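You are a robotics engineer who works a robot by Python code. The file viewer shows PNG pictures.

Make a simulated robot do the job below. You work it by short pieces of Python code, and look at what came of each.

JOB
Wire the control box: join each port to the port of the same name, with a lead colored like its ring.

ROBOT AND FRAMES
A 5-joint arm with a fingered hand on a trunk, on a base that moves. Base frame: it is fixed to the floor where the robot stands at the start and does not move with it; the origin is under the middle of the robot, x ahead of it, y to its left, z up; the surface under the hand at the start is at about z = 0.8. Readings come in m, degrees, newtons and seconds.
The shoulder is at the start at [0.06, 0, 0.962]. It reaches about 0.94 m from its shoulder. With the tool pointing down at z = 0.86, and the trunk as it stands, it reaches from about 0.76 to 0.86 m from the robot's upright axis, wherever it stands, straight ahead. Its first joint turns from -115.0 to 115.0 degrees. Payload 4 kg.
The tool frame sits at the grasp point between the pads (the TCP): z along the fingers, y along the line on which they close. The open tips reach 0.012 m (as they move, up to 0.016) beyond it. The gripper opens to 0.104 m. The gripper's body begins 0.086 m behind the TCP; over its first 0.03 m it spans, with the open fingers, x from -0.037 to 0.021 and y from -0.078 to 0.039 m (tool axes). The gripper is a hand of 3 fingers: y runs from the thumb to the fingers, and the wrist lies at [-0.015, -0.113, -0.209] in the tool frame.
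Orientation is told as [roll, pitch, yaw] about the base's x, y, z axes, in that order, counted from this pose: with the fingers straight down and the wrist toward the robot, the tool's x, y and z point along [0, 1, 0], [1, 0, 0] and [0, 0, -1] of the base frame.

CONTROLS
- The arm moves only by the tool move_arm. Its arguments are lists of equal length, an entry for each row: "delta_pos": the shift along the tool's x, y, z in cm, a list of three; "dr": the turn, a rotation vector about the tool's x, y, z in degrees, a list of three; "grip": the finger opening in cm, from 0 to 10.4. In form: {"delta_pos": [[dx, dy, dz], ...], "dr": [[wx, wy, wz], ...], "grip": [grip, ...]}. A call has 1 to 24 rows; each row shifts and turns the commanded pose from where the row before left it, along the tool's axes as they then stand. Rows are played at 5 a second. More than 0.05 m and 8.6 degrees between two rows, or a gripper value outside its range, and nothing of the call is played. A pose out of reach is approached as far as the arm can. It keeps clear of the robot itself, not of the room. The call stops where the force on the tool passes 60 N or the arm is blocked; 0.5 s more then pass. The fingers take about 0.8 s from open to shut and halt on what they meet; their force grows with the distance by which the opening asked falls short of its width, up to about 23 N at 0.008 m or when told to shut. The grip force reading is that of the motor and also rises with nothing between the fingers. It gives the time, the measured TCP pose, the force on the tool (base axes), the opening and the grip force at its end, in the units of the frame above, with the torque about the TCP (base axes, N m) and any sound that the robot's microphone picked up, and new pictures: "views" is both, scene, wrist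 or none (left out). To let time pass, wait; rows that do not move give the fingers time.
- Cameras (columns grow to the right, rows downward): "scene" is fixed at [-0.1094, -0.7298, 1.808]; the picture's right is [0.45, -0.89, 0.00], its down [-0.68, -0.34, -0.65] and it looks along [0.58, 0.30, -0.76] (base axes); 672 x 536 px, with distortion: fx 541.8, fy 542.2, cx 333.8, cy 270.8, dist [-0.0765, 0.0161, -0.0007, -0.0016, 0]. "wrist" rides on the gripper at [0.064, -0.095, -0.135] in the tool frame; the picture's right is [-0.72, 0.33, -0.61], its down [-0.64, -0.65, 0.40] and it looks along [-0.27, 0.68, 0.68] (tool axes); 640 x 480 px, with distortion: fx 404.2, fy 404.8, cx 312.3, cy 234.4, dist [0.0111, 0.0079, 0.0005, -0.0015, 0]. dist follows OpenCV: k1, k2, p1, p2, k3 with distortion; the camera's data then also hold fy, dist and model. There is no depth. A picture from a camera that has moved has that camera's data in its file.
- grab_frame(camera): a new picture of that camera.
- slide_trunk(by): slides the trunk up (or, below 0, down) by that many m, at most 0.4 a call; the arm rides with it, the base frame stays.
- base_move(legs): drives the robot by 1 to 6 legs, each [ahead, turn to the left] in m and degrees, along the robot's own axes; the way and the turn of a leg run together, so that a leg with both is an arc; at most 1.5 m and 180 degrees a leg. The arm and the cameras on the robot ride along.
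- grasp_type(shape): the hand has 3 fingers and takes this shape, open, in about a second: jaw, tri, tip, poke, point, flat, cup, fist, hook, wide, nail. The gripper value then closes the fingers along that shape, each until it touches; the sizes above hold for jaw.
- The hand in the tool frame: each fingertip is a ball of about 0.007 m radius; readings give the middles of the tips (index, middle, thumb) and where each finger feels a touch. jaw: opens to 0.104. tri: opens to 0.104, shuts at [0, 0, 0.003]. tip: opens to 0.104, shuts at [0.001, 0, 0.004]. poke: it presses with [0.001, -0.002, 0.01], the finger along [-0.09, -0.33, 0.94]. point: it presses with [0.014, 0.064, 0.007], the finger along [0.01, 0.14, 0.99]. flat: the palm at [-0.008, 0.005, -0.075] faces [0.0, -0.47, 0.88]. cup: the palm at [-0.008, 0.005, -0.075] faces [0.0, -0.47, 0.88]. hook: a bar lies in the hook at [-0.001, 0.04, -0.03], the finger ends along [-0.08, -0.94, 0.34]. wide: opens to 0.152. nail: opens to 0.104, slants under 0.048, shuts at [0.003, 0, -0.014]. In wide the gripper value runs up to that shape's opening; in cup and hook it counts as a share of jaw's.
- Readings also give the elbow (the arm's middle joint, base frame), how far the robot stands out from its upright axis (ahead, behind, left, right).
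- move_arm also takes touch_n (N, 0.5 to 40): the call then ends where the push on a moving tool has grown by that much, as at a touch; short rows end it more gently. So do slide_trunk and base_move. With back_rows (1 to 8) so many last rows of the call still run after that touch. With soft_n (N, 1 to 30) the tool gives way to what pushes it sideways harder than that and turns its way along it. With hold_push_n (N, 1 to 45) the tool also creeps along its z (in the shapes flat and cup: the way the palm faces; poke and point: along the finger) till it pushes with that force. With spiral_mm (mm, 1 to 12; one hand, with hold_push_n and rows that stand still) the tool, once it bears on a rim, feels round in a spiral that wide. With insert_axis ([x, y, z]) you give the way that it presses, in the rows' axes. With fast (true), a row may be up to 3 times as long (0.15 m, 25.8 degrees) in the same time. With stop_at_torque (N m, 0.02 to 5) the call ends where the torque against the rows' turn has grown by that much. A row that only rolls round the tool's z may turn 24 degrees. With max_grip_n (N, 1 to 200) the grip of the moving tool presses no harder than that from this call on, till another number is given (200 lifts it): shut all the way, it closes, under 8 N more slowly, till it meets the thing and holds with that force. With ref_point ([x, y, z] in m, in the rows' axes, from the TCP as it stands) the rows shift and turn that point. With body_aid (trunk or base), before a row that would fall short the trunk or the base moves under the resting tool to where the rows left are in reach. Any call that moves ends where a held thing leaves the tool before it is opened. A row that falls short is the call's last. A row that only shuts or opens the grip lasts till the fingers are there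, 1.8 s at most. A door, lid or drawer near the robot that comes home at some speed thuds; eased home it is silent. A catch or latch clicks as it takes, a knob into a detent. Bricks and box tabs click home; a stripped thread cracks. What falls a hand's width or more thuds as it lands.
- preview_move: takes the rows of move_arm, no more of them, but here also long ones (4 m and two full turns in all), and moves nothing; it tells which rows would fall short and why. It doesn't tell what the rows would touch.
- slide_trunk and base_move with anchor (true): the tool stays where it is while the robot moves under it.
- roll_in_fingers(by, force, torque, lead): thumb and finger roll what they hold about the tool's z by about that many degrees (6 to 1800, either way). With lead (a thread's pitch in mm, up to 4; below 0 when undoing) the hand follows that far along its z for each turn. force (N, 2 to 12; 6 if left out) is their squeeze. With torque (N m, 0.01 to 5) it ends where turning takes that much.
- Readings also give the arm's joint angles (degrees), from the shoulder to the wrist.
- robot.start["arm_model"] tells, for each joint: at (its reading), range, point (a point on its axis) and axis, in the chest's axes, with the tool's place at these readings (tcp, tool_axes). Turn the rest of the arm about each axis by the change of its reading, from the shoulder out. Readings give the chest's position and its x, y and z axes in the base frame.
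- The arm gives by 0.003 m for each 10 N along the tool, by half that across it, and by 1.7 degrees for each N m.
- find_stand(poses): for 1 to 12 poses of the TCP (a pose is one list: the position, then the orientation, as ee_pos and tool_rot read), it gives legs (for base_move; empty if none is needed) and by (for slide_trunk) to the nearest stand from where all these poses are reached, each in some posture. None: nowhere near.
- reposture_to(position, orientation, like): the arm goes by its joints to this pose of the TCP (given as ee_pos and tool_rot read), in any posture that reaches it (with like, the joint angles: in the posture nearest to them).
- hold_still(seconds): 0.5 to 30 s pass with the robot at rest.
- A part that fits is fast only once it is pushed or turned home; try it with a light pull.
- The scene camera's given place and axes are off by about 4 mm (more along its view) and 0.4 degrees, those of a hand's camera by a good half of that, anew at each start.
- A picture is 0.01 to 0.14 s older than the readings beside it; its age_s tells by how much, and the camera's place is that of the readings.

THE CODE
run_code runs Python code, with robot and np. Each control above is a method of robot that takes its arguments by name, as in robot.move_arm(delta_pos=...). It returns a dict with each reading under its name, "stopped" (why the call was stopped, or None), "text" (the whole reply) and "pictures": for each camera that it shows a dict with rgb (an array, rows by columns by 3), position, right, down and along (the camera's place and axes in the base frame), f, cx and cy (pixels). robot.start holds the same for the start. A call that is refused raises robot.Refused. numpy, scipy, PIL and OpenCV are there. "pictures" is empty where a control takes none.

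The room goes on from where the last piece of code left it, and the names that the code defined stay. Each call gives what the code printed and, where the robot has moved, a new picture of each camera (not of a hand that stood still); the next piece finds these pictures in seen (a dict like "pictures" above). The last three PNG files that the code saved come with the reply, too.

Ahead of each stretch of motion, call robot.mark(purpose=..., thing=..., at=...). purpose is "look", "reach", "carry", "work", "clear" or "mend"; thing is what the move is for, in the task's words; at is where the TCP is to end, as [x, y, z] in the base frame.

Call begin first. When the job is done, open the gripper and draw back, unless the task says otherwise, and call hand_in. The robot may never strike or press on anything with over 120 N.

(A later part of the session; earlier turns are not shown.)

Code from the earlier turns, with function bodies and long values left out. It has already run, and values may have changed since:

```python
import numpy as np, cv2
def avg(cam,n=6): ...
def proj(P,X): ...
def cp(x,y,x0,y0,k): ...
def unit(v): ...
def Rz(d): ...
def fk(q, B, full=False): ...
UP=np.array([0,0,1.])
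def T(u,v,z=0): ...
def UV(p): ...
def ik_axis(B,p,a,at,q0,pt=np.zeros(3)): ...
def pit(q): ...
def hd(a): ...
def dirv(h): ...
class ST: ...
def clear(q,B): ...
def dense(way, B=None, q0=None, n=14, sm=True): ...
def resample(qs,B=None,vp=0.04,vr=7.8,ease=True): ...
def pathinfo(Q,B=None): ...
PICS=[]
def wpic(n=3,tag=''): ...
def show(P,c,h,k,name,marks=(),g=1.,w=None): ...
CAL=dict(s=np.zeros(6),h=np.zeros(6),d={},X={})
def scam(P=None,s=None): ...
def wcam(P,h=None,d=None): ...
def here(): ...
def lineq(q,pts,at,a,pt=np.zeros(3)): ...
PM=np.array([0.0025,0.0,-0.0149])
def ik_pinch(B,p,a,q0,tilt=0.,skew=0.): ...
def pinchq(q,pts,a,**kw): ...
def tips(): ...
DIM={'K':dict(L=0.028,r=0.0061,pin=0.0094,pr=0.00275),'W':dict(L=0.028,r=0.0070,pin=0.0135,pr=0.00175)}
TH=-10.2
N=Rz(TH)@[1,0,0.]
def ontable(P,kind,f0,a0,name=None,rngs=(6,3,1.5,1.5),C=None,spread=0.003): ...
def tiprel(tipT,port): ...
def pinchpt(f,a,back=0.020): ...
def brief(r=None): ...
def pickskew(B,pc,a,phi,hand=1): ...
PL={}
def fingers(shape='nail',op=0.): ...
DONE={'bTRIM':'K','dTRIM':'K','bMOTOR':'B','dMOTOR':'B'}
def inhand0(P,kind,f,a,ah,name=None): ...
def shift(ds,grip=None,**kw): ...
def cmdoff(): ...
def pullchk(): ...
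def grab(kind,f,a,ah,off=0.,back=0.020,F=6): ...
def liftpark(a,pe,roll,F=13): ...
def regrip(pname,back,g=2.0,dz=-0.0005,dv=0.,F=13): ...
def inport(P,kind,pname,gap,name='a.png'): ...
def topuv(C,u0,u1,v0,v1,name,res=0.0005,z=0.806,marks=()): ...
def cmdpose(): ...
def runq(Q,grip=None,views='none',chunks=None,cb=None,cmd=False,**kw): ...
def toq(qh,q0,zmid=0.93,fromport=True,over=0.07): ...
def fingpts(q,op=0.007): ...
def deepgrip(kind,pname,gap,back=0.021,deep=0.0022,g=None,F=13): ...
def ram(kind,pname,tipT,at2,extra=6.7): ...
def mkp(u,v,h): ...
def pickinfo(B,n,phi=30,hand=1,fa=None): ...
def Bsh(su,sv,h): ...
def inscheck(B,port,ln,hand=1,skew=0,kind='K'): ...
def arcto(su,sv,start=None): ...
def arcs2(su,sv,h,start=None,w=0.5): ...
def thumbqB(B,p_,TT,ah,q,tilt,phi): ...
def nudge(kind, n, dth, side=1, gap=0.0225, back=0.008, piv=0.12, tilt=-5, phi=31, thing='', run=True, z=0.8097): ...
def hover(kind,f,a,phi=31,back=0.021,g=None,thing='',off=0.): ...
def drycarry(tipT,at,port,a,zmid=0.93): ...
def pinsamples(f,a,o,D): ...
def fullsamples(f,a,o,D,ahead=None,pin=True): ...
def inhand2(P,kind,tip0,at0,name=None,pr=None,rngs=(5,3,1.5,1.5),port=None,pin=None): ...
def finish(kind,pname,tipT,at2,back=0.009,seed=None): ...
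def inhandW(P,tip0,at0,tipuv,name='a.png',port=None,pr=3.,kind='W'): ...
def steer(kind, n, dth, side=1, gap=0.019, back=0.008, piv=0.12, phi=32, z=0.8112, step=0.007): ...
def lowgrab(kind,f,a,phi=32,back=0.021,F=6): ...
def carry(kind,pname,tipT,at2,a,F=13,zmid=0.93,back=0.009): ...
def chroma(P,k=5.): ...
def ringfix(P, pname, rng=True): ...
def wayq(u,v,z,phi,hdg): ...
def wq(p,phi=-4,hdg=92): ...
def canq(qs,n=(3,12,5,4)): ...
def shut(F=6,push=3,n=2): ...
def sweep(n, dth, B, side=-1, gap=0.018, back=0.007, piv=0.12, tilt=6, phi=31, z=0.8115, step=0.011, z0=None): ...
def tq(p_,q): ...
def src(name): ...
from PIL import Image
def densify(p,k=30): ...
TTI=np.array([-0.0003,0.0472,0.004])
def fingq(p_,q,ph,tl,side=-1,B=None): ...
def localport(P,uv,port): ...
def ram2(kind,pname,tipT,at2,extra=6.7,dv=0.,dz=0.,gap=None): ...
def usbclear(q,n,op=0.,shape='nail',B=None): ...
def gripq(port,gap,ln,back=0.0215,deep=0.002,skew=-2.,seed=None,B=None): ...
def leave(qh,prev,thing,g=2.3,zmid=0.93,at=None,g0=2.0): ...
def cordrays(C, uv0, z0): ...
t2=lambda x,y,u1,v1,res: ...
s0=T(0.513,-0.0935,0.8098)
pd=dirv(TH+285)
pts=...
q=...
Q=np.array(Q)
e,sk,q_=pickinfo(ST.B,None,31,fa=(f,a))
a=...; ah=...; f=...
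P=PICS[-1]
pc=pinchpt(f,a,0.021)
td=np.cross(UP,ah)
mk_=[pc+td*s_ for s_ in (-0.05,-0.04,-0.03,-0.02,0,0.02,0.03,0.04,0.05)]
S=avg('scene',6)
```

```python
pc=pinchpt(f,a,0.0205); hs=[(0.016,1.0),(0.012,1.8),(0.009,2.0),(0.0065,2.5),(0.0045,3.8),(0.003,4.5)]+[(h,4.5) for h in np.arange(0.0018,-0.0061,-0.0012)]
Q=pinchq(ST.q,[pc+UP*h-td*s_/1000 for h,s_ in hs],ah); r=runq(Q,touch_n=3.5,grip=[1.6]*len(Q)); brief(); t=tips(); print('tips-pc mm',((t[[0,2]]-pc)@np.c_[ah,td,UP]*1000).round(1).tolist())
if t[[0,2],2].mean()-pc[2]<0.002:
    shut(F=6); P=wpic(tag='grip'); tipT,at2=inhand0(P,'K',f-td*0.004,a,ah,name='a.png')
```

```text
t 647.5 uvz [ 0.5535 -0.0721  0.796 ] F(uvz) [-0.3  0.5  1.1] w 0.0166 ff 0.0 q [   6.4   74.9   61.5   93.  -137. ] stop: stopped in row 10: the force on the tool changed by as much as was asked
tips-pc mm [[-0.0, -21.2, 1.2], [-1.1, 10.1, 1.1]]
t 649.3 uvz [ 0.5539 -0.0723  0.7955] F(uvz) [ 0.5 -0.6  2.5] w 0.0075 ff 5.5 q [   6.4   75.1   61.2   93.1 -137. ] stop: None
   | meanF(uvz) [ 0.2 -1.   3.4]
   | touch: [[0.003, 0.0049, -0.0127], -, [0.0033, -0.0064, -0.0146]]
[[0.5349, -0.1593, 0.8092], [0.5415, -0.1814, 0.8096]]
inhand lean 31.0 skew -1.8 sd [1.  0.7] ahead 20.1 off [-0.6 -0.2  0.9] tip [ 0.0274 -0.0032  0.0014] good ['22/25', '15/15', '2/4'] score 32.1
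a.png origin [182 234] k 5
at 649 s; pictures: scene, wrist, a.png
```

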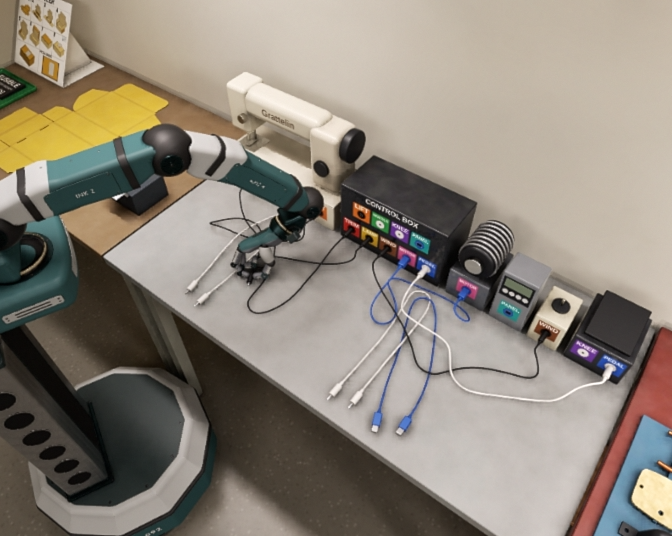

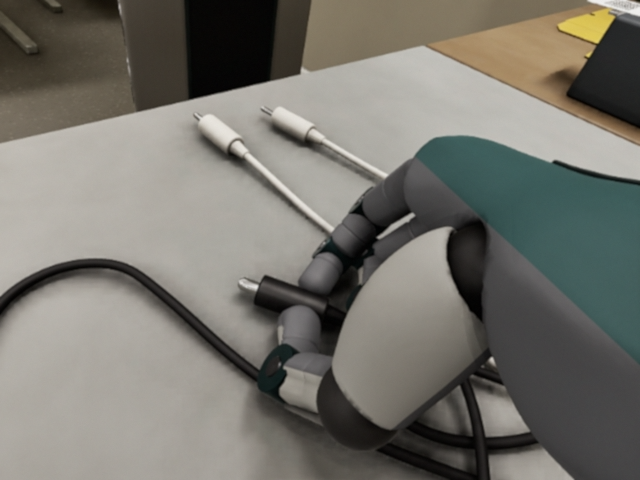

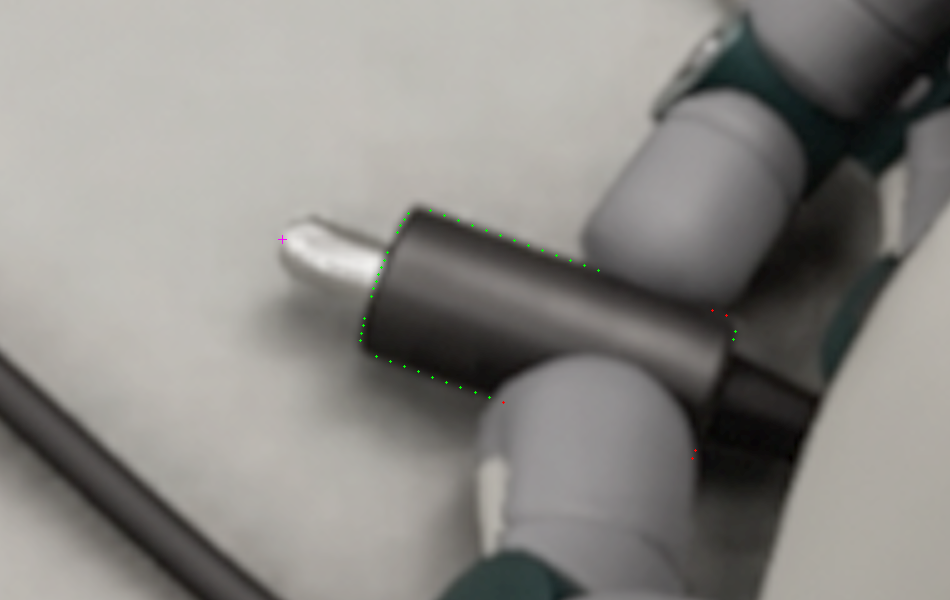

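```python
port=CAL['X']['bLIFT']; p,R=here(); pm=p+R@PM
Ql=lineq(ST.q,[pm+UP*h+ah*d for h,d in ((0.004,0),(0.011,0.003),(0.019,0.01))],R.T@ah,ah,PM); q=Ql[-1]; p1=fk(q,ST.B)[0]
qp,e=ik_axis(ST.B,port-N*0.012,N,at2,[13,56,74,19,69],tipT); pp=fk(qp,ST.B)[0]
way=[(p1+ah*0.05+UP*0.02,pit(q)-3,q[4]+3),(T(0.47,-0.18,0.89),205,-110),(T(0.58,-0.245,0.95),180,-20),(pp-N*0.07+UP*0.035,pit(qp),qp[4]-12),(pp,pit(qp),qp[4])]
Q=np.r_[Ql,resample(dense(way,q0=q),vp=0.03)]; pathinfo(Q[3:])
robot.mark(purpose="carry",thing="LIFT lead's black plug to the box's LIFT port",at=pp.tolist())
r=runq(Q[:20],max_grip_n=7.5); brief(); P=wpic(4,tag='carry'); t_,a_=inhand2(P,'K',tipT,at2,name='b.png',rngs=(5,2.5,1.5,1.2))
```

```text
rows 32 min clear 0.044 part 6 row 0 qmin [   9.   43.   67.   16. -138.] qmax [23. 70. 89. 93. 70.]
t 654.0 uvz [ 0.5584 -0.2283  0.9348] F(uvz) [-0.5  0.5 -0.4] w 0.0065 ff 7.5 q [ 23.3  50.5  72.2  61.7 -37.4] stop: None
   | touch: [[0.0026, 0.0055, -0.0112], -, [0.0031, -0.0068, -0.0115]]
inhand lean 28.1 skew -3.2 sd [1.2 0.8] ahead 19.0 off [-0.9 -0.3  1.6] tip [ 0.0273 -0.0037  0.0013] good ['24/24', '15/15', '2/4'] score 36.8
b.png origin [183 235] k 5
at 654 s; pictures: scene, wrist, b.png
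```

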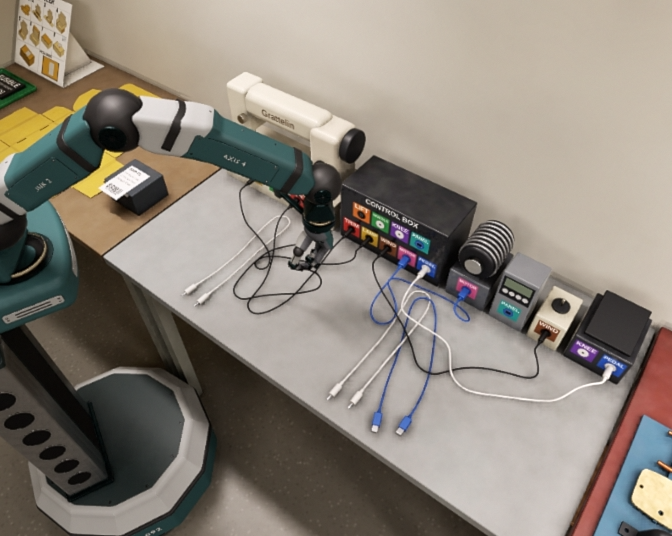

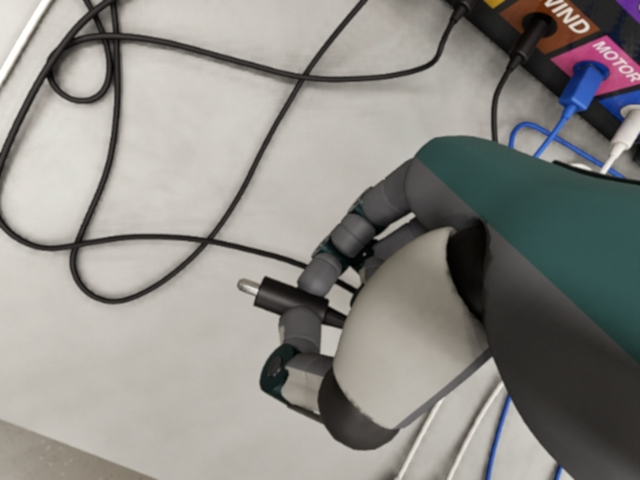

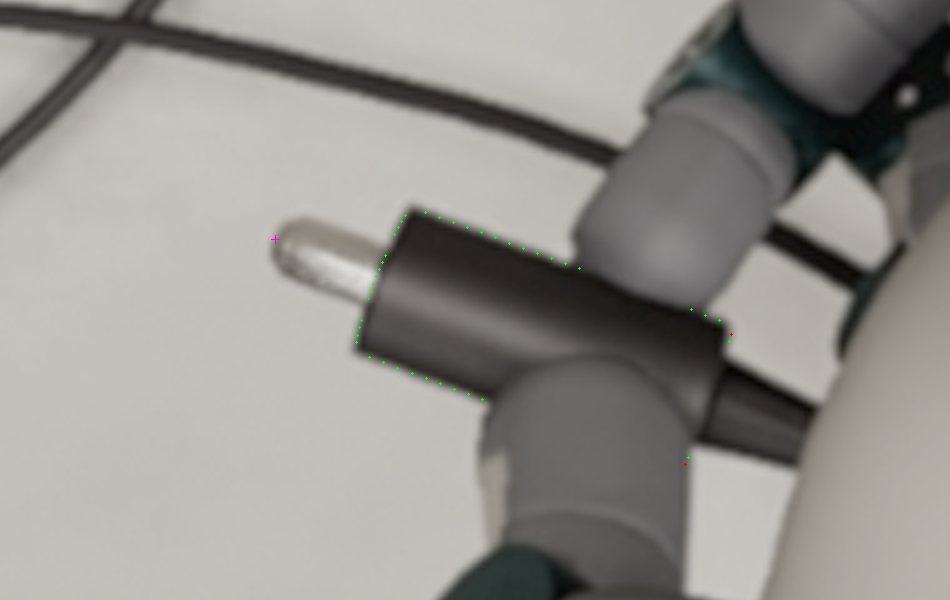

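```python
tipT,at2=finish('K','bLIFT',t_,a_,back=0.008,seed=[13,56,74,19,69])
```

```text
pre [14. 55. 74. 25. 70.] err 0.0 0.0 clear at home (np.float64(0.012806665079080473), 5) y [-0.06 -0.9  -0.44]
rows 15 min clear 0.039 part 5 row 14 qmin [ 14.  50.  72.  25. -33.] qmax [23. 55. 77. 61. 70.]
t 658.0 uvz [ 0.7702 -0.2201  0.8978] F(uvz) [ 0.1 -0.1 -0.4] w 0.0065 ff 6.9 q [13.9 55.2 73.6 25.7 69.8] stop: None
   | touch: [[0.0028, 0.0047, -0.0106], -, [0.0032, -0.0073, -0.0111]]
rings [('bKNEE', [0.6, -1.3], 0.88), ('bLIFT', [1.3, -2.3], 0.98), ('bNEEDLE', [1.1, -2.1], 0.78)]
inhand lean 27.3 skew -2.4 sd [1.2 0.8] ahead 19.2 off [-0.9 -0.4  1.7] tip [ 0.0276 -0.0034  0.0011] good ['22/24', '15/15', '2/4'] score 33.4
   tip-port [-6.4 -1.4 -0.3] axis off (v,z deg) [-1.   0.3]
a.png origin [182 234] k 5
at 658 s; pictures: scene, wrist, a.png
```

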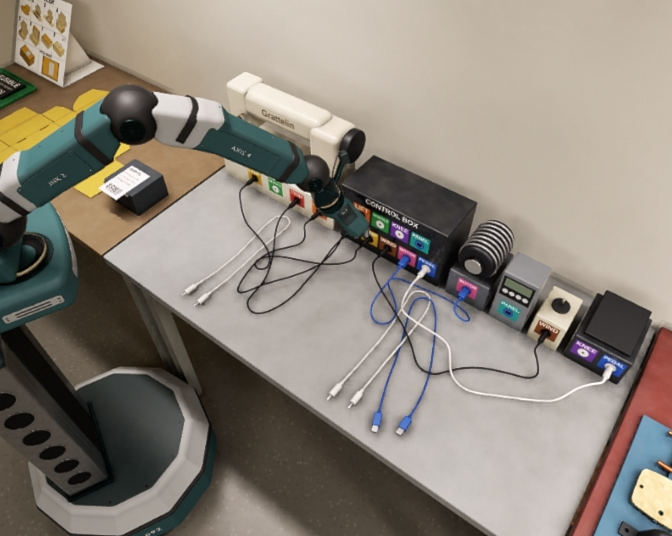

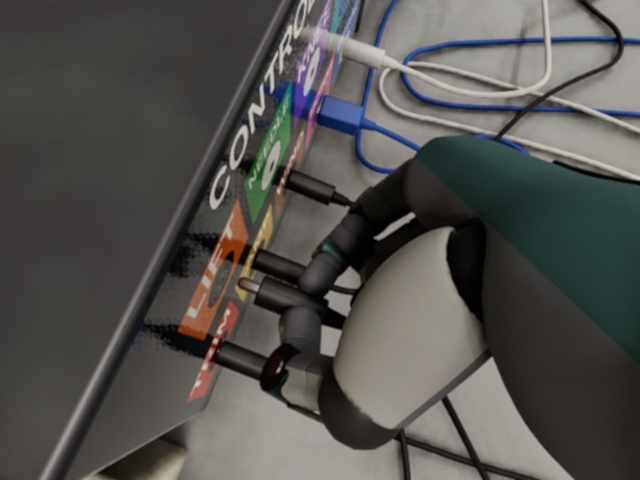

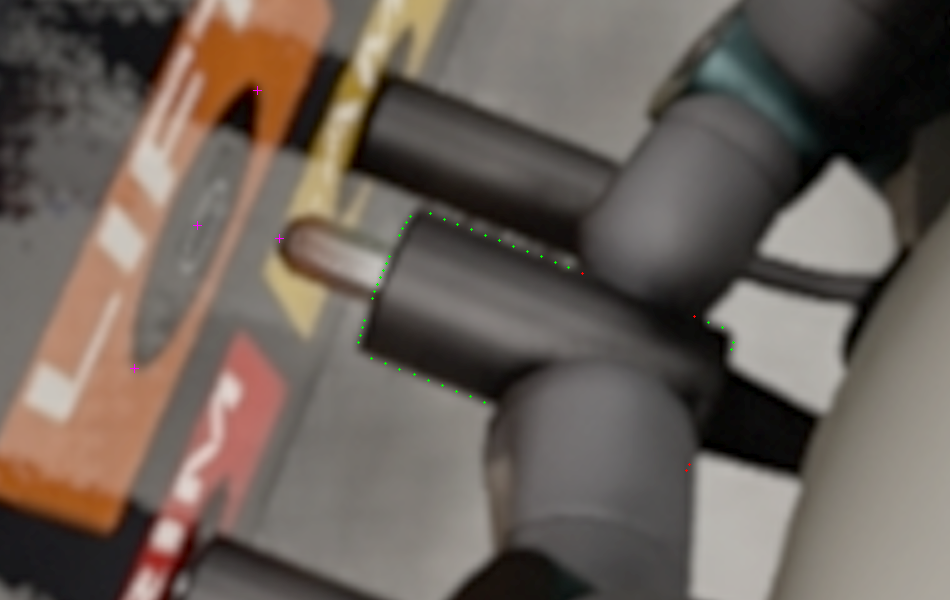

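```python
code='''
def feed2(kind,tipT,at2,pl_,upto=4.2,dz=0.3,touch=4):
    e=tiprel(tipT,pl_); d=np.array([0,0,dz])-e; us=np.arange(d[0]+upto,1.8,-1.7)[::-1]
    r=shift([(1,d[1]*.8,d[2]*.8)]+[(u,d[1],d[2]) for u in us],touch_n=touch); return wpic(5,tag='fed')
def pushon(kind,pname,tipT,at2,pl_,extra=6.,dv=0.,dz=0.):
    e=tiprel(tipT,pl_); tot=DIM[kind]['pin']*1000-e[0]+extra; us=list(np.arange(3,tot-1.4,2.))+[tot-1.2,tot]
    r=shift([(1.2,dv*.7,dz*.7)]+[(u,dv,dz) for u in us],touch_n=14,max_grip_n=13,cmd=True); snap='snap' in r['text']
    if snap: pullchk(); DONE[pname]=kind
    P=wpic(5,tag='home'); show(P,(280,295),55,5,'a.png',w=80,g=.7,marks=proj(wcam(P),[pl_])); return snap
'''
open('lib34.py','a').write(code); exec(code)
P=PICS[-1]; pl_=localport(P,cp(200,228,182,234,5),CAL['X']['bLIFT']); print(tiprel(tipT,pl_))
robot.mark(purpose="work",thing="LIFT lead's plug into the box's LIFT port",at=(port-N*0.015).tolist())
P=feed2('K',tipT,at2,pl_); t_,a_=inhand2(P,'K',tipT,at2,name='b.png',port=pl_); e=tiprel(t_,pl_)
if e[0]>1.2 and np.hypot(*e[1:])<1.8: print(pushon('K','bLIFT',t_,a_,pl_))
```

```text
local shift [-0.3  0.1 -0.1]
[-6.1 -1.5 -0.2]
t 659.7 uvz [ 0.7801 -0.2196  0.8978] F(uvz) [-3.8  0.4 -0.3] w 0.0065 ff 7.7 q [13.3 56.3 71.4 26.7 70.6] stop: None
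   | touch: [[0.0017, 0.0046, -0.0107], -, [0.004, -0.0082, -0.0102]]
inhand lean 25.5 skew -5.0 sd [1.1 0.8] ahead 18.9 off [-1.  -0.4  2. ] tip [ 0.0271 -0.0045  0.0003] good ['22/24', '15/15', '1/4'] score 34.2
   tip-port [ 2.  -0.3  0.6] axis off (v,z deg) [0.4 3.3]
b.png origin [183 237] k 5
t 661.8 uvz [ 0.791  -0.219   0.8992] F(uvz) [-8.9  2.3  1.5] w 0.0069 ff 13.0 q [12.7 58.2 67.6 29.  71.3] stop: None
   | touch: [[0.0015, 0.0036, -0.0098], -, [0.004, -0.0082, -0.0111]]
a.png origin 200 240 k 5
False
at 662 s; pictures: scene, wrist, b.png, a.png
```

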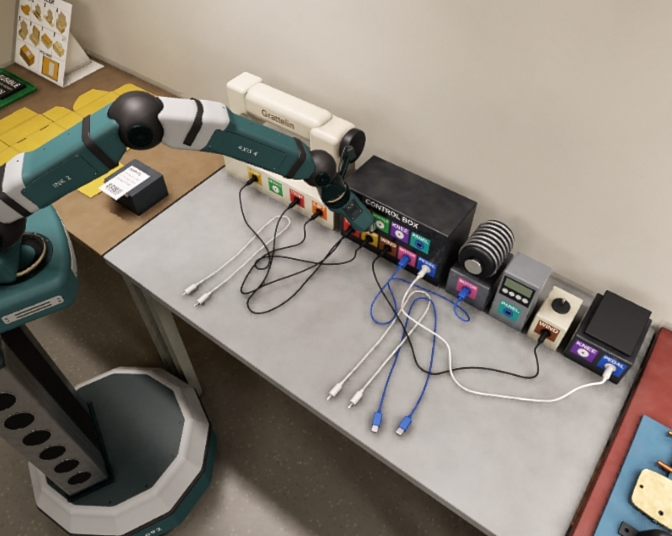

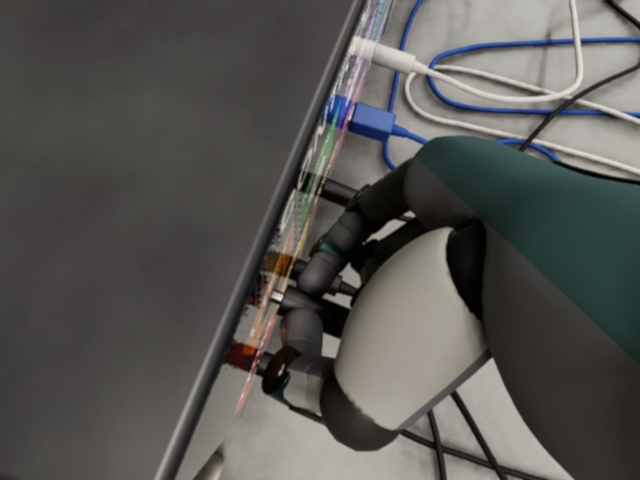

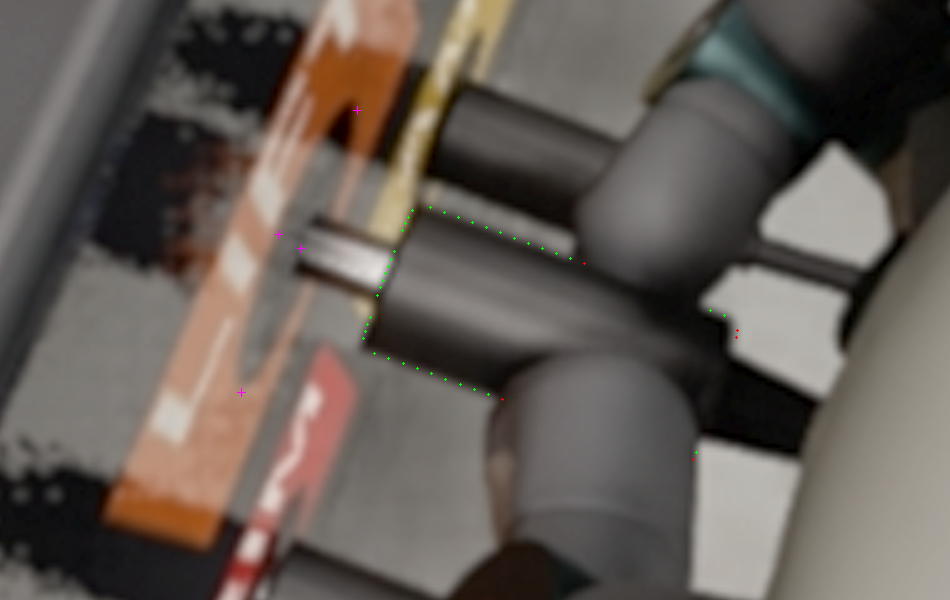

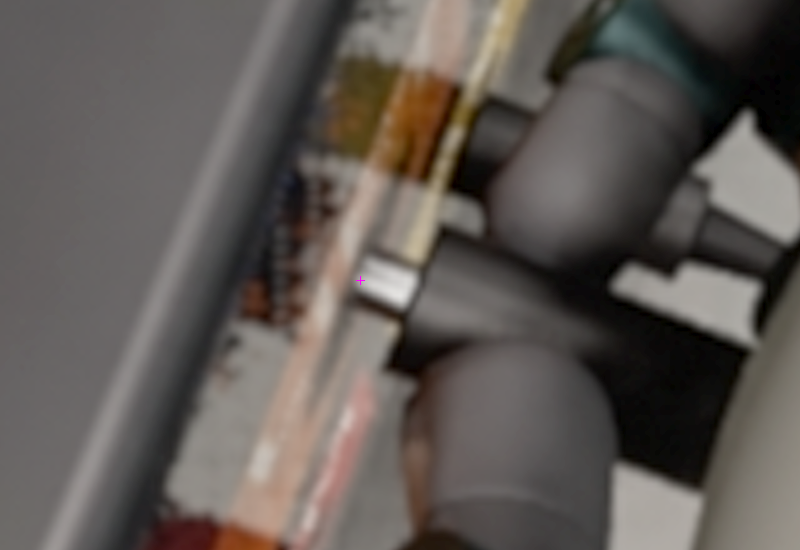

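```python
CAL['X']['bLIFT']=pl_
tipT,at2=deepgrip('K','bLIFT',0.0052,back=0.021,deep=0.0018,g=1.9)
```

```text
regrip shift [-11.2   4.   -3.1]
t 664.3 uvz [ 0.7815 -0.2164  0.8956] F(uvz) [-0.2  0.8  0.4] w 0.0194 ff 0.1 q [13.1 56.4 71.5 26.9 70.9] stop: None
err [ 0.2 -2.2  0. ]
t 665.6 uvz [ 0.7814 -0.2165  0.8958] F(uvz) [ 0.7 -0.4  0.1] w 0.0081 ff 13.2 q [13.1 56.4 71.4 27.  70.9] stop: None
   | meanF(uvz) [-0.1 -0.1 -0.1]
   | touch: [[0.0032, 0.0049, -0.014], -, [0.0029, -0.0076, -0.0155]]
inhand lean 28.4 skew -1.7 sd [1.2 0.8] ahead 20.8 off [ 0.1  0.5 -0.2] tip [ 0.0299 -0.0028 -0.0009] good ['21/24', '14/15', '2/4'] score 34.5
   tip-port [ 5.9 -0.4  0.5] axis off (v,z deg) [-1.4 -0.9]
b.png origin [181 228] k 5
at 666 s; pictures: scene, wrist, b.png
```

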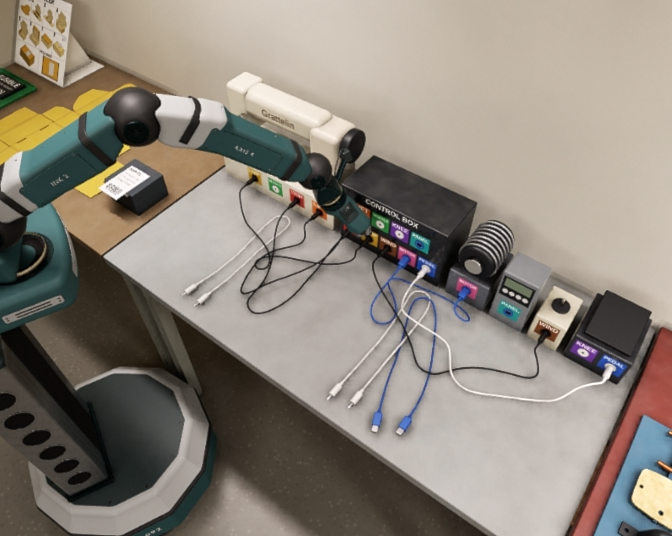

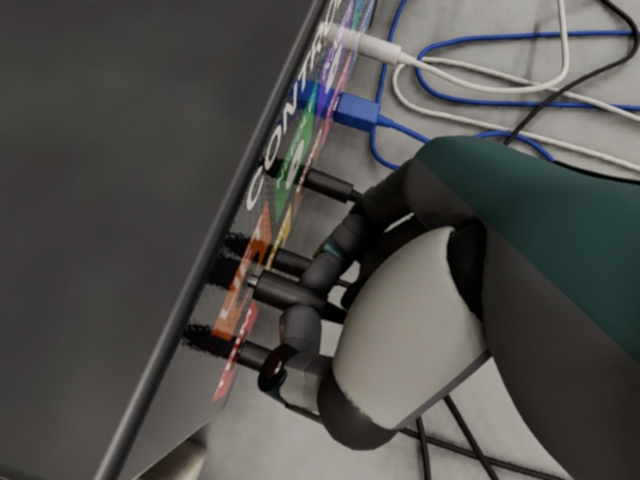

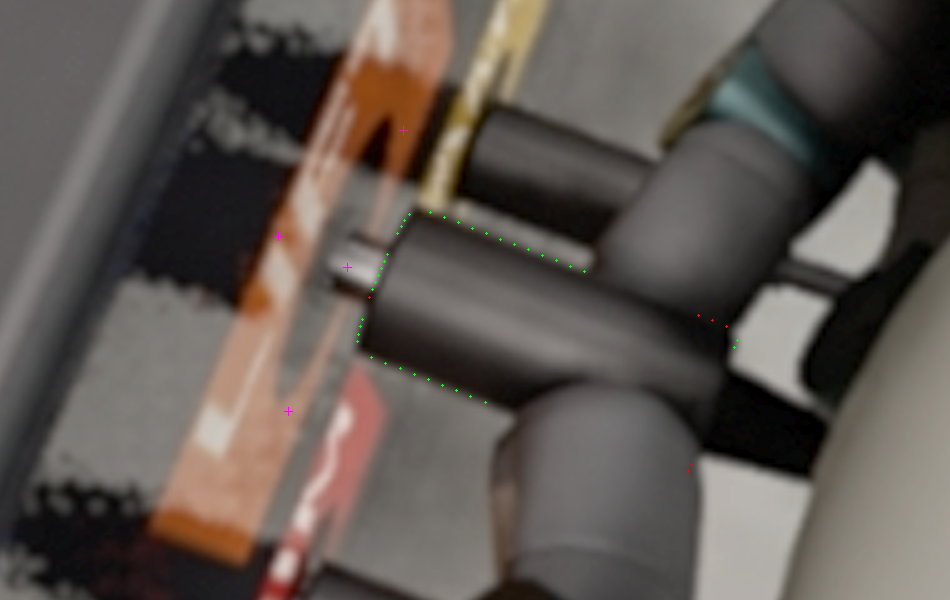

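```python
print(ram2('K','bLIFT',tipT,at2,dv=-0.3,gap=4.2,extra=7.0))
```

```text
t 667.2 uvz [ 0.7891 -0.215   0.8971] F(uvz) [-12.1  -1.2  -0.2] w 0.0075 ff 13.0 q [12.7 57.4 69.5 28.1 71.5] stop: None
   | touch: [[0.0032, 0.0061, -0.0146], -, [0.0017, -0.0069, -0.0152]]
   | heard: snap
t 668.4 uvz [ 0.7849 -0.2143  0.8967] F(uvz) [ 3.8 -1.8 -0.6] w 0.007 ff 13.0 q [12.9 56.6 70.8 27.4 71.1] stop: None
   | meanF(uvz) [ 3.3 -2.6  0.3]
   | touch: [[0.0026, 0.0051, -0.0142], -, [0.0023, -0.0067, -0.0144]]
a.png origin 200 240 k 5
True
at 668 s; pictures: scene, wrist, a.png
```

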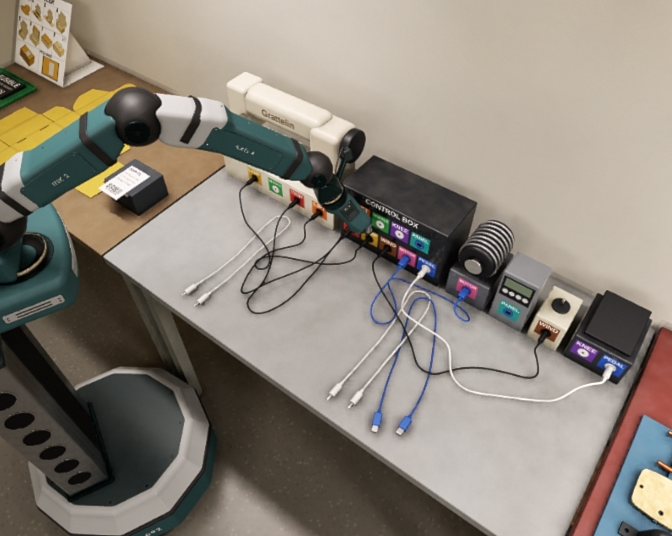

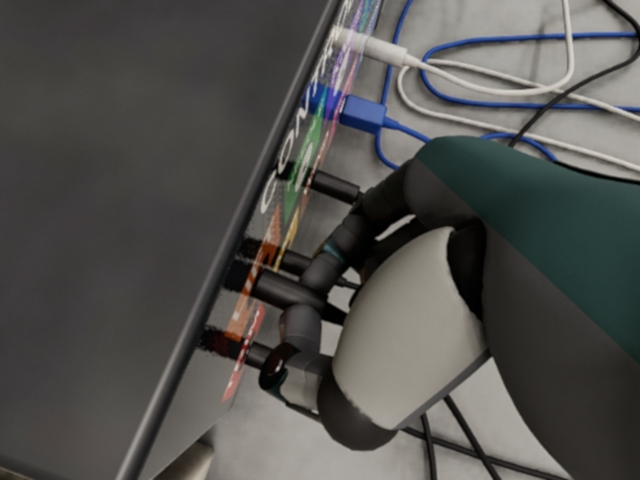

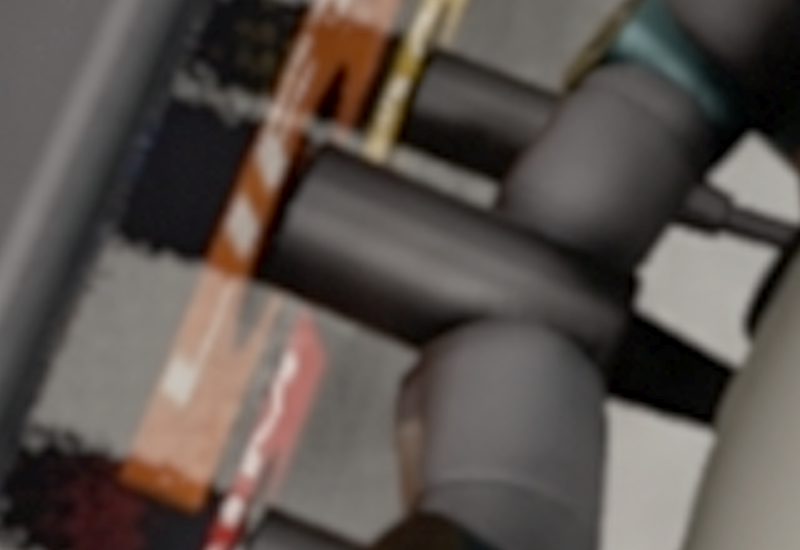

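```python
S=avg('scene',10); Cs=scam(S); topuv(Cs,0.38,0.84,-0.30,0.20,'a.png',res=0.00045)
Image.fromarray(S['rgb'][170:330,170:360]).resize((1140,960),Image.BICUBIC).save('b.png')
```

```text
at 668 s; pictures: a.png, b.png
```

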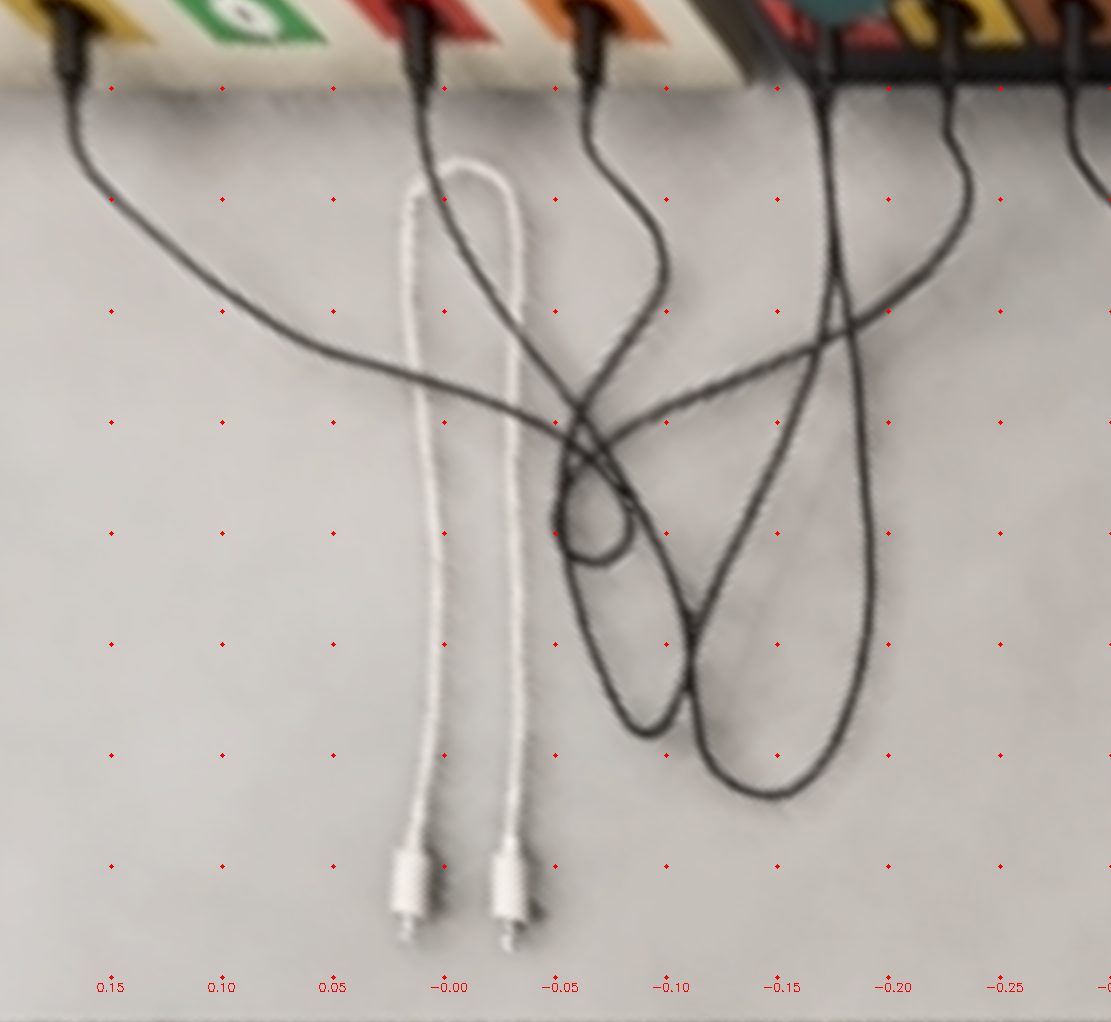

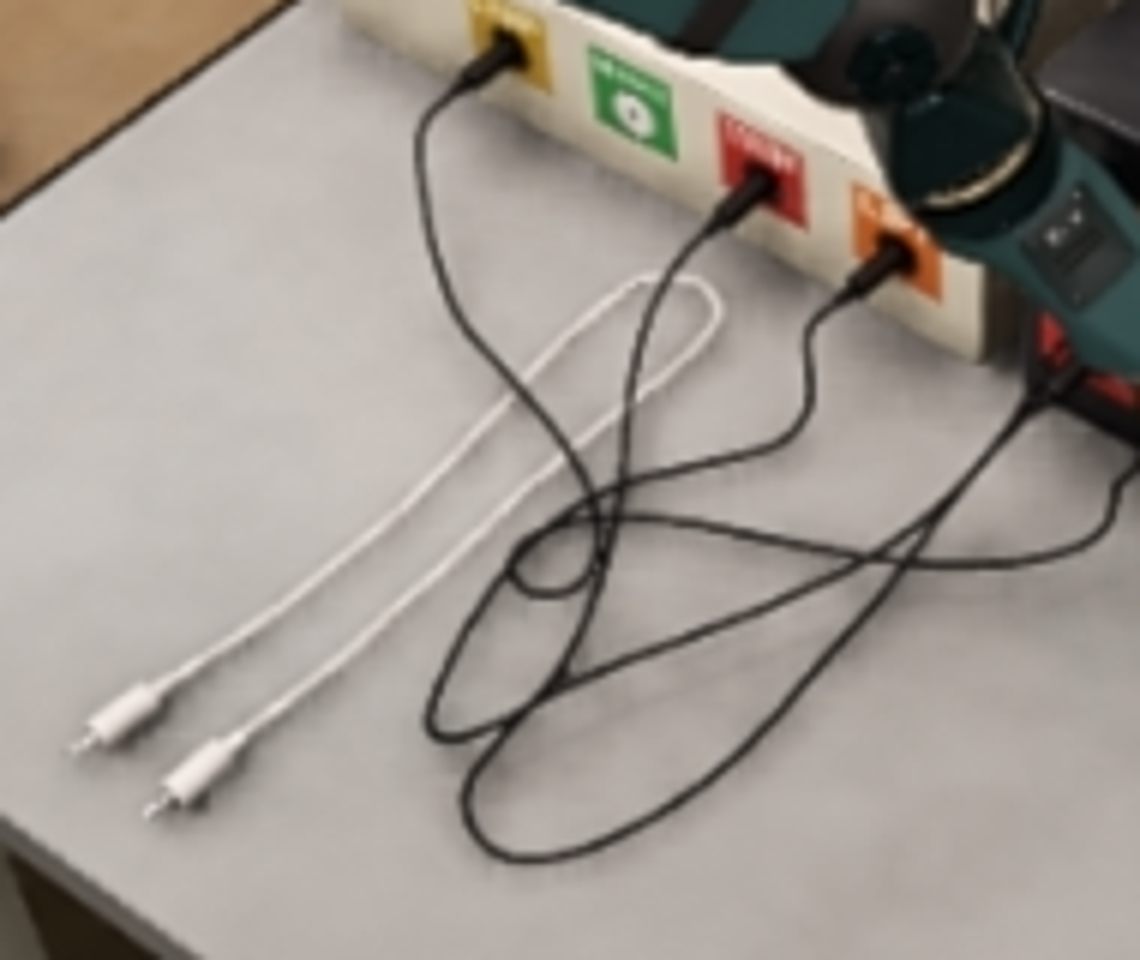

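```python
for n,g_ in (('W1a',(0.430,0.016,177)),('W1b',(0.427,-0.030,180))):
    PL[n]=ontable(None,'W',*mkp(*g_),C=Cs,rngs=(2,1.5,1,1),spread=0.001); print(n,UV(PL[n][0]).round(4),(hd(PL[n][1])-TH)%360,pickinfo(ST.B,n,31)[1:])
print(inscheck(ST.B,CAL['X']['dNEEDLE'],31)); print(inscheck(ST.B,CAL['X']['bNEEDLE'],31))
code='''
def hoverq(f,a,phi=31,back=0.02,h=0.019,off=0.):
    pc=pinchpt(f,a,back)+np.cross(a,UP)*off; q_,e,sk=pickskew(ST.B,pc,a,phi); ah=Rz(sk)@a; print('skew %.1f e %.1f'%(sk,e),q_.round()); return ik_pinch(ST.B,pc+UP*h,ah,q_)[0],ah,q_
def neigh(q,op,f,a,r=0.0061,L=0.0273):
    P,R=fk(q,ST.B); best=(999,'')
    for nm,s_ in fingers('nail',op):
        d=P+R@s_[:3]-f; x=-d@a; rho=np.linalg.norm(d+a*x)
        dd=min(np.hypot(max(x-L,-x,0),max(rho-r,0)),np.hypot(max(L-x,x-L-0.012,0),max(rho-0.0038,0)),np.hypot(max(L-x,0),max(rho-0.0023,0)))-s_[3]
        if dd*1000<best[0]: best=(round(float(dd)*1000,1),nm)
    return best
'''
open('lib34.py','a').write(code); exec(code)
qh,ah,q_=hoverq(*PL['W1a'],back=0.0185); print(neigh(q_,0.0105,*PL['W1b']),neigh(q_,0.0105,*PL['W1a']))
```

```text
ontable front [ 0.4251 -0.0597  0.807 ] moved [-1.   0.7] hd 163.5 pitch -1.6 good ['44/44', '15/15', '4/4'] score 57.6
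W1a [0.4289 0.0165 0.807 ] 173.67607589877096 (np.float64(35.677691049724444), array([   3.0441,   59.5079,  100.0091,   69.8335, -137.3828]))
ontable front [ 0.4149 -0.1046  0.807 ] moved [-0.   0.5] hd 170.4 pitch -1.2 good ['44/44', '15/15', '4/4'] score 50.2
W1b [ 0.4269 -0.0295  0.807 ] 180.59947289116386 (np.float64(21.813700822759643), array([   9.9847,   61.4257,   94.5313,   73.3935, -137.3828]))
e 0.0 q [-10.  50. 100.   5.  95.] tilt 35 clr 0.021 plugs 0.0084 t1 face / 0.0084
e 0.0 q [16. 61. 64. 22. 65.] tilt 19 clr 0.020 plugs 0.0074 t1 face / 0.0074
skew 35.5 e 0.0 [   3.   59.  101.   70. -137.]
(-5.1, 't1') (1.4, 'i0')
at 668 s; pictures: none, as the robot has not moved
```

```python
P=leave(qh,"LIFT lead's plug in the box's LIFT port","left white lead's plug",g=2.4,g0=1.8)
f,a=ontable(chroma(P,3),'W',*PL['W1a'],name='b.png',rngs=(5,3,1.5,1.5),spread=0.002); print(UV(f),(hd(a)-TH)%360)
topuv(wcam(P),0.39,0.52,-0.07,0.08,'a.png',res=0.00016,z=0.8068,marks=[f,f-a*0.0273])
```

```text
rows 32 min clear 0.036 part 6 row 31 qmin [   3.   43.   77.   29. -137.] qmax [ 17.  56. 104.  74.  68.]
t 676.6 uvz [0.4407 0.0126 0.8141] F(uvz) [ 0.2  0.4 -0.3] w 0.0246 ff 0.1 q [   3.2   56.6  102.    71.1 -137.4] stop: None
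ontable front [ 0.4251 -0.0595  0.8072] moved [0.1 0.2] hd 164.5 pitch 1.0 good ['28/44', '15/15', '2/4'] score 39.8
b.png origin [210 258] k 5
[0.4289 0.0167 0.8072] 174.7491636571064
at 677 s; pictures: scene, wrist, b.png, a.png
```

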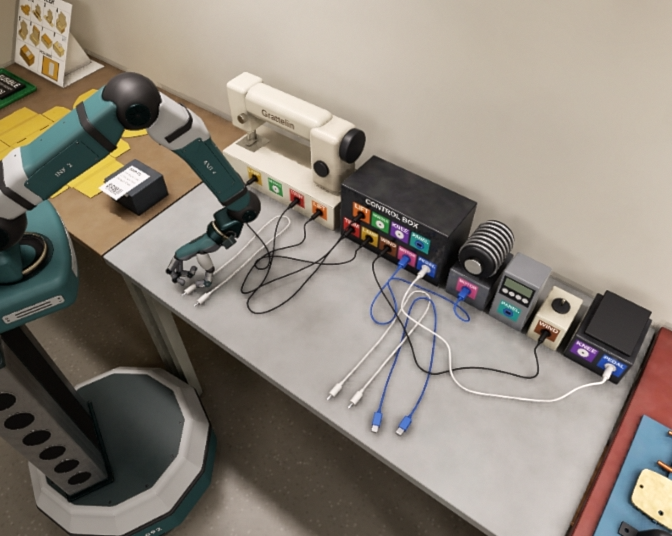

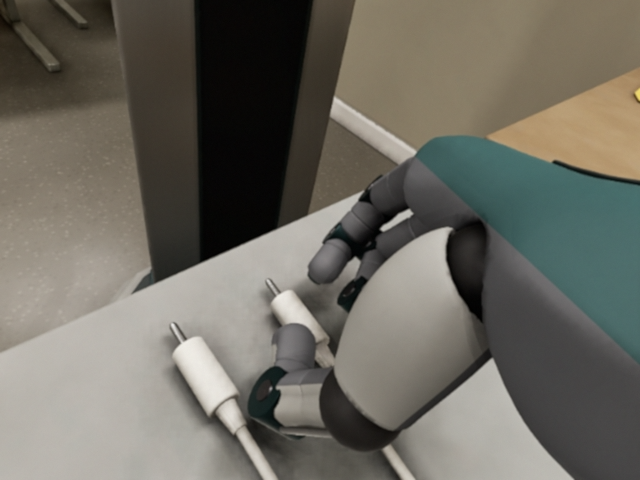

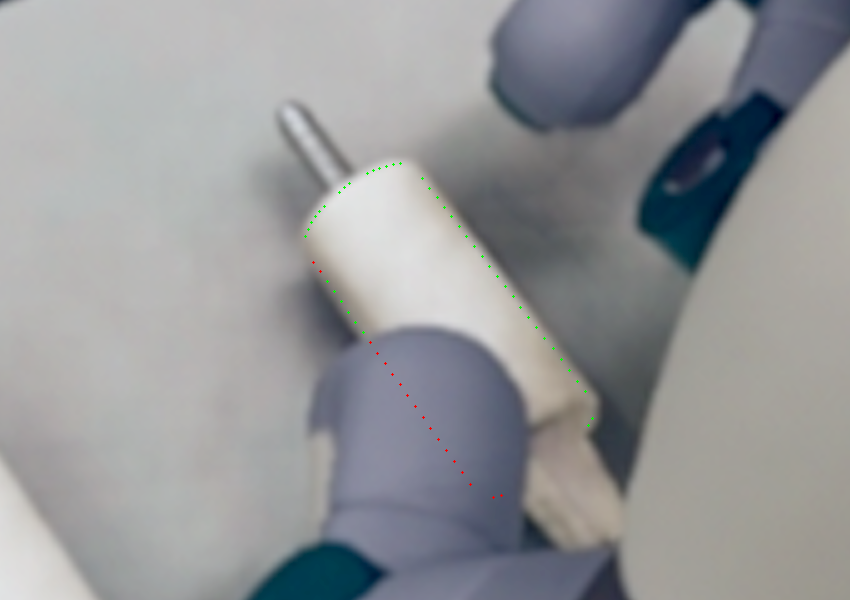

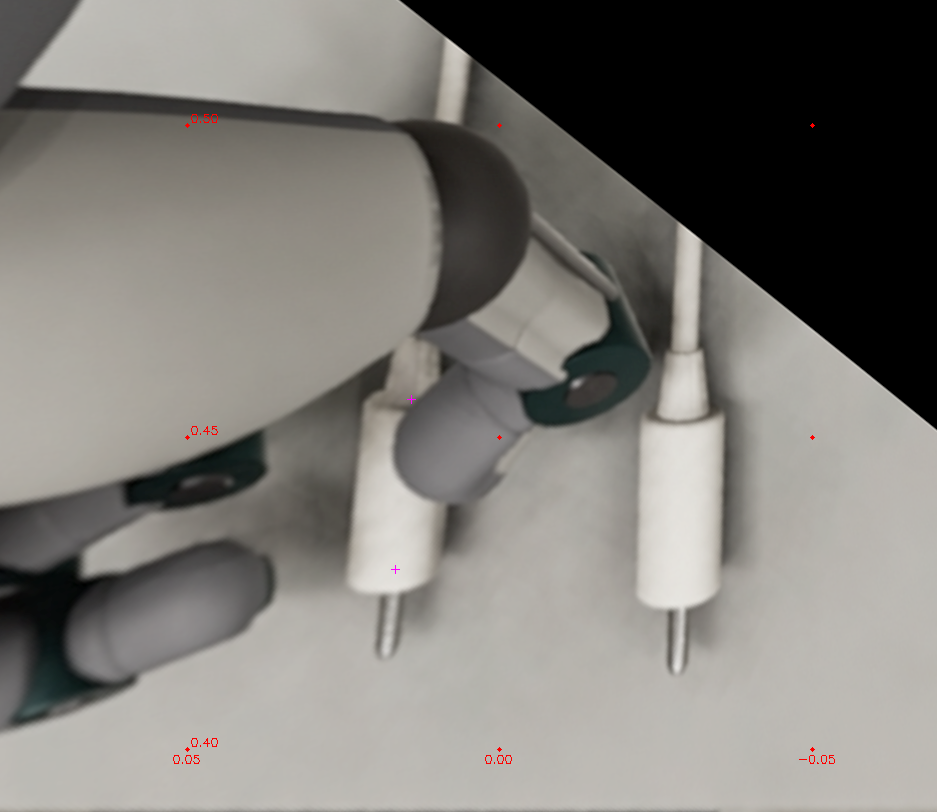

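```python
code='''
def sidegrab(kind,f,a,ah,back,g,s0=1.,s1=4.5):
    pc=pinchpt(f,a,back); td=np.cross(UP,ah); p,R=here(); h0=(p+R@PM-pc)[2]
    hs=[(h,s_) for h,s_ in [(0.016,s0*.6),(0.012,s0),(0.009,s0),(0.0065,s0+(s1-s0)*.25),(0.0045,s0+(s1-s0)*.7),(0.003,s1)] if h<h0-0.001]+[(h,s1) for h in np.arange(0.0018,-0.0061,-0.0012)]
    Q=pinchq(ST.q,[pc+UP*h-td*s_/1000 for h,s_ in hs],ah); r=runq(Q,touch_n=3.5,grip=[g]*len(Q)); brief(); t=tips(); print('tips-pc mm',((t[[0,2]]-pc)@np.c_[ah,td,UP]*1000).round(1).tolist())
    if t[[0,2],2].mean()-pc[2]>0.0022: print('TOO HIGH'); wpic(tag='high'); return None,None
    shut(F=6); P=wpic(tag='grip'); t=tips(); m=t[[0,2]].mean(0); m[2]=0.807; aw=unit(ah*0.85+a*0.15)
    return inhand0(chroma(P,3) if kind=='W' else P,kind,m+aw*(back+0.001),aw,ah,name='a.png')
'''
open('lib34.py','a').write(code); exec(code)
PL['W1a']=(f,a); robot.mark(purpose="reach",thing="left white lead's plug",at=pinchpt(f,a).tolist())
tipT,at2=sidegrab('W',f,a,ah,0.0185,2.4)
```

```text
t 679.1 uvz [0.4404 0.0161 0.7959] F(uvz) [ 0.5 -0.4  1.2] w 0.0247 ff 0.3 q [   2.6   59.1  101.2   69.1 -136.5] stop: stopped in row 10: the force on the tool changed by as much as was asked
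   | touch: [-, -, [-0.0017, -0.0221, -0.0074]]
tips-pc mm [[0.8, -22.5, 1.2], [-0.7, 16.7, 0.5]]
t 680.2 uvz [0.4403 0.0159 0.7956] F(uvz) [ 0.3 -0.1 -0.7] w 0.0117 ff 5.1 q [   2.7   59.1  101.2   69.1 -136.5] stop: None
   | meanF(uvz) [-0.   0.   0.7]
   | touch: [[0.005, 0.006, -0.0092], -, [0.0003, -0.0076, -0.0146]]
[[0.4375, -0.0504, 0.81], [0.4464, -0.074, 0.8106]]
inhand lean 34.3 skew 9.3 sd [1.5 1. ] ahead 19.7 off [-0.3 -1.3  0.7] tip [0.0301 0.003  0.0038] good ['15/24', '12/15', '1/4', '23/24'] score 41.6
a.png origin [175 224] k 5
at 680 s; pictures: scene, wrist, a.png
```

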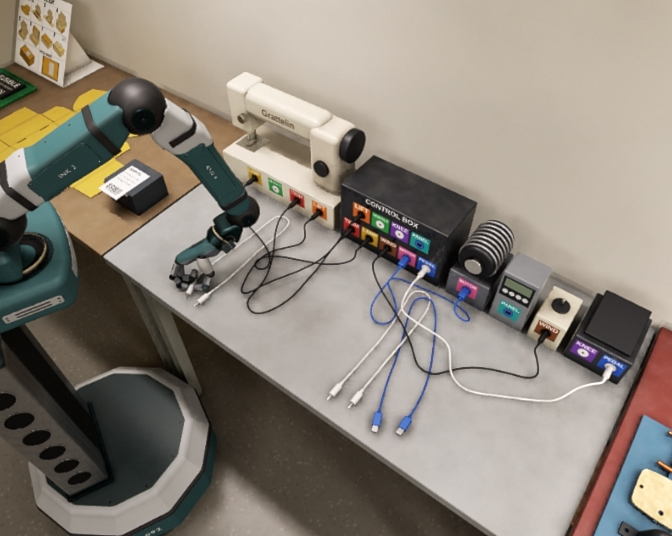

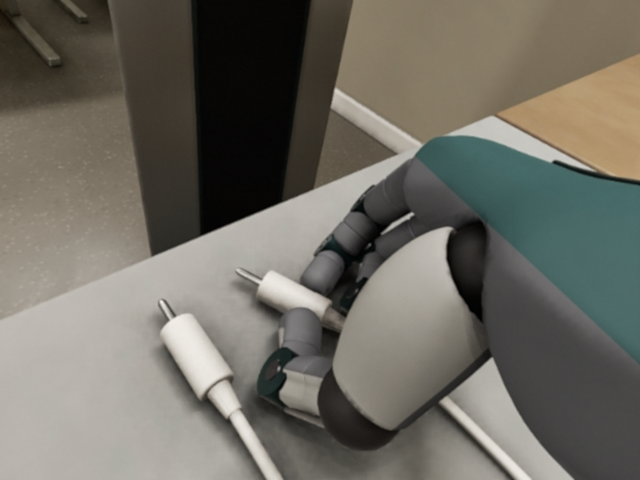

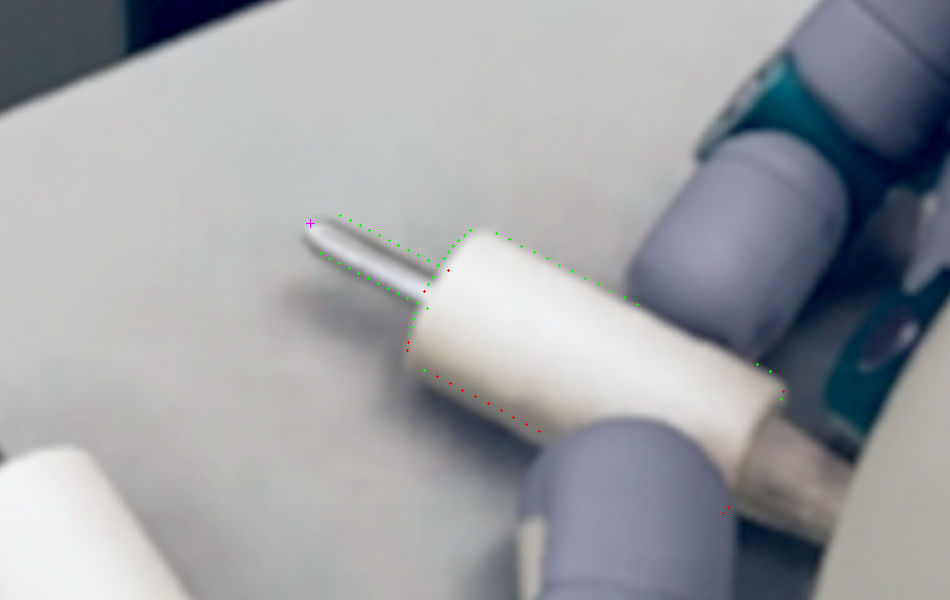

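```python
shut(F=6); P=wpic(tag='grip'); tipT,at2=inhand2(chroma(P,3),'W',tipT,at2,name='a.png'); print(drycarry(tipT,at2,CAL['X']['dNEEDLE'],ah))
```

```text
t 681.2 uvz [0.4409 0.0163 0.7956] F(uvz) [-0.9 -0.7  2.8] w 0.0085 ff 6.0 q [   2.6   59.2  101.    69.2 -136.4] stop: None
   | meanF(uvz) [-0.6 -0.2  2.6]
   | touch: [[0.0058, 0.006, -0.01], -, [0.0012, -0.0081, -0.0138]]
[[0.4377, -0.0514, 0.8092], [0.4471, -0.0733, 0.8103]]
inhand lean 35.9 skew 7.7 sd [1.6 1. ] ahead 19.8 off [ 0.2 -1.2 -0. ] tip [0.0302 0.0018 0.0046] good ['17/24', '11/15', '1/4', '23/24'] score 42.9
a.png origin [173 225] k 5
pre [ -9.  48. 111. -14.  89.] err 0.0 0.0 clear at home (np.float64(0.02193063569697608), 6) y [ 0.13 -0.86 -0.5 ]
rows 32 min clear 0.026 part 6 row 31 qmin [  -9.   30.  104.  -14. -136.] qmax [  3.  52. 123.  73.  89.]
0.025599819265384034
at 681 s; pictures: scene, wrist, a.png
```

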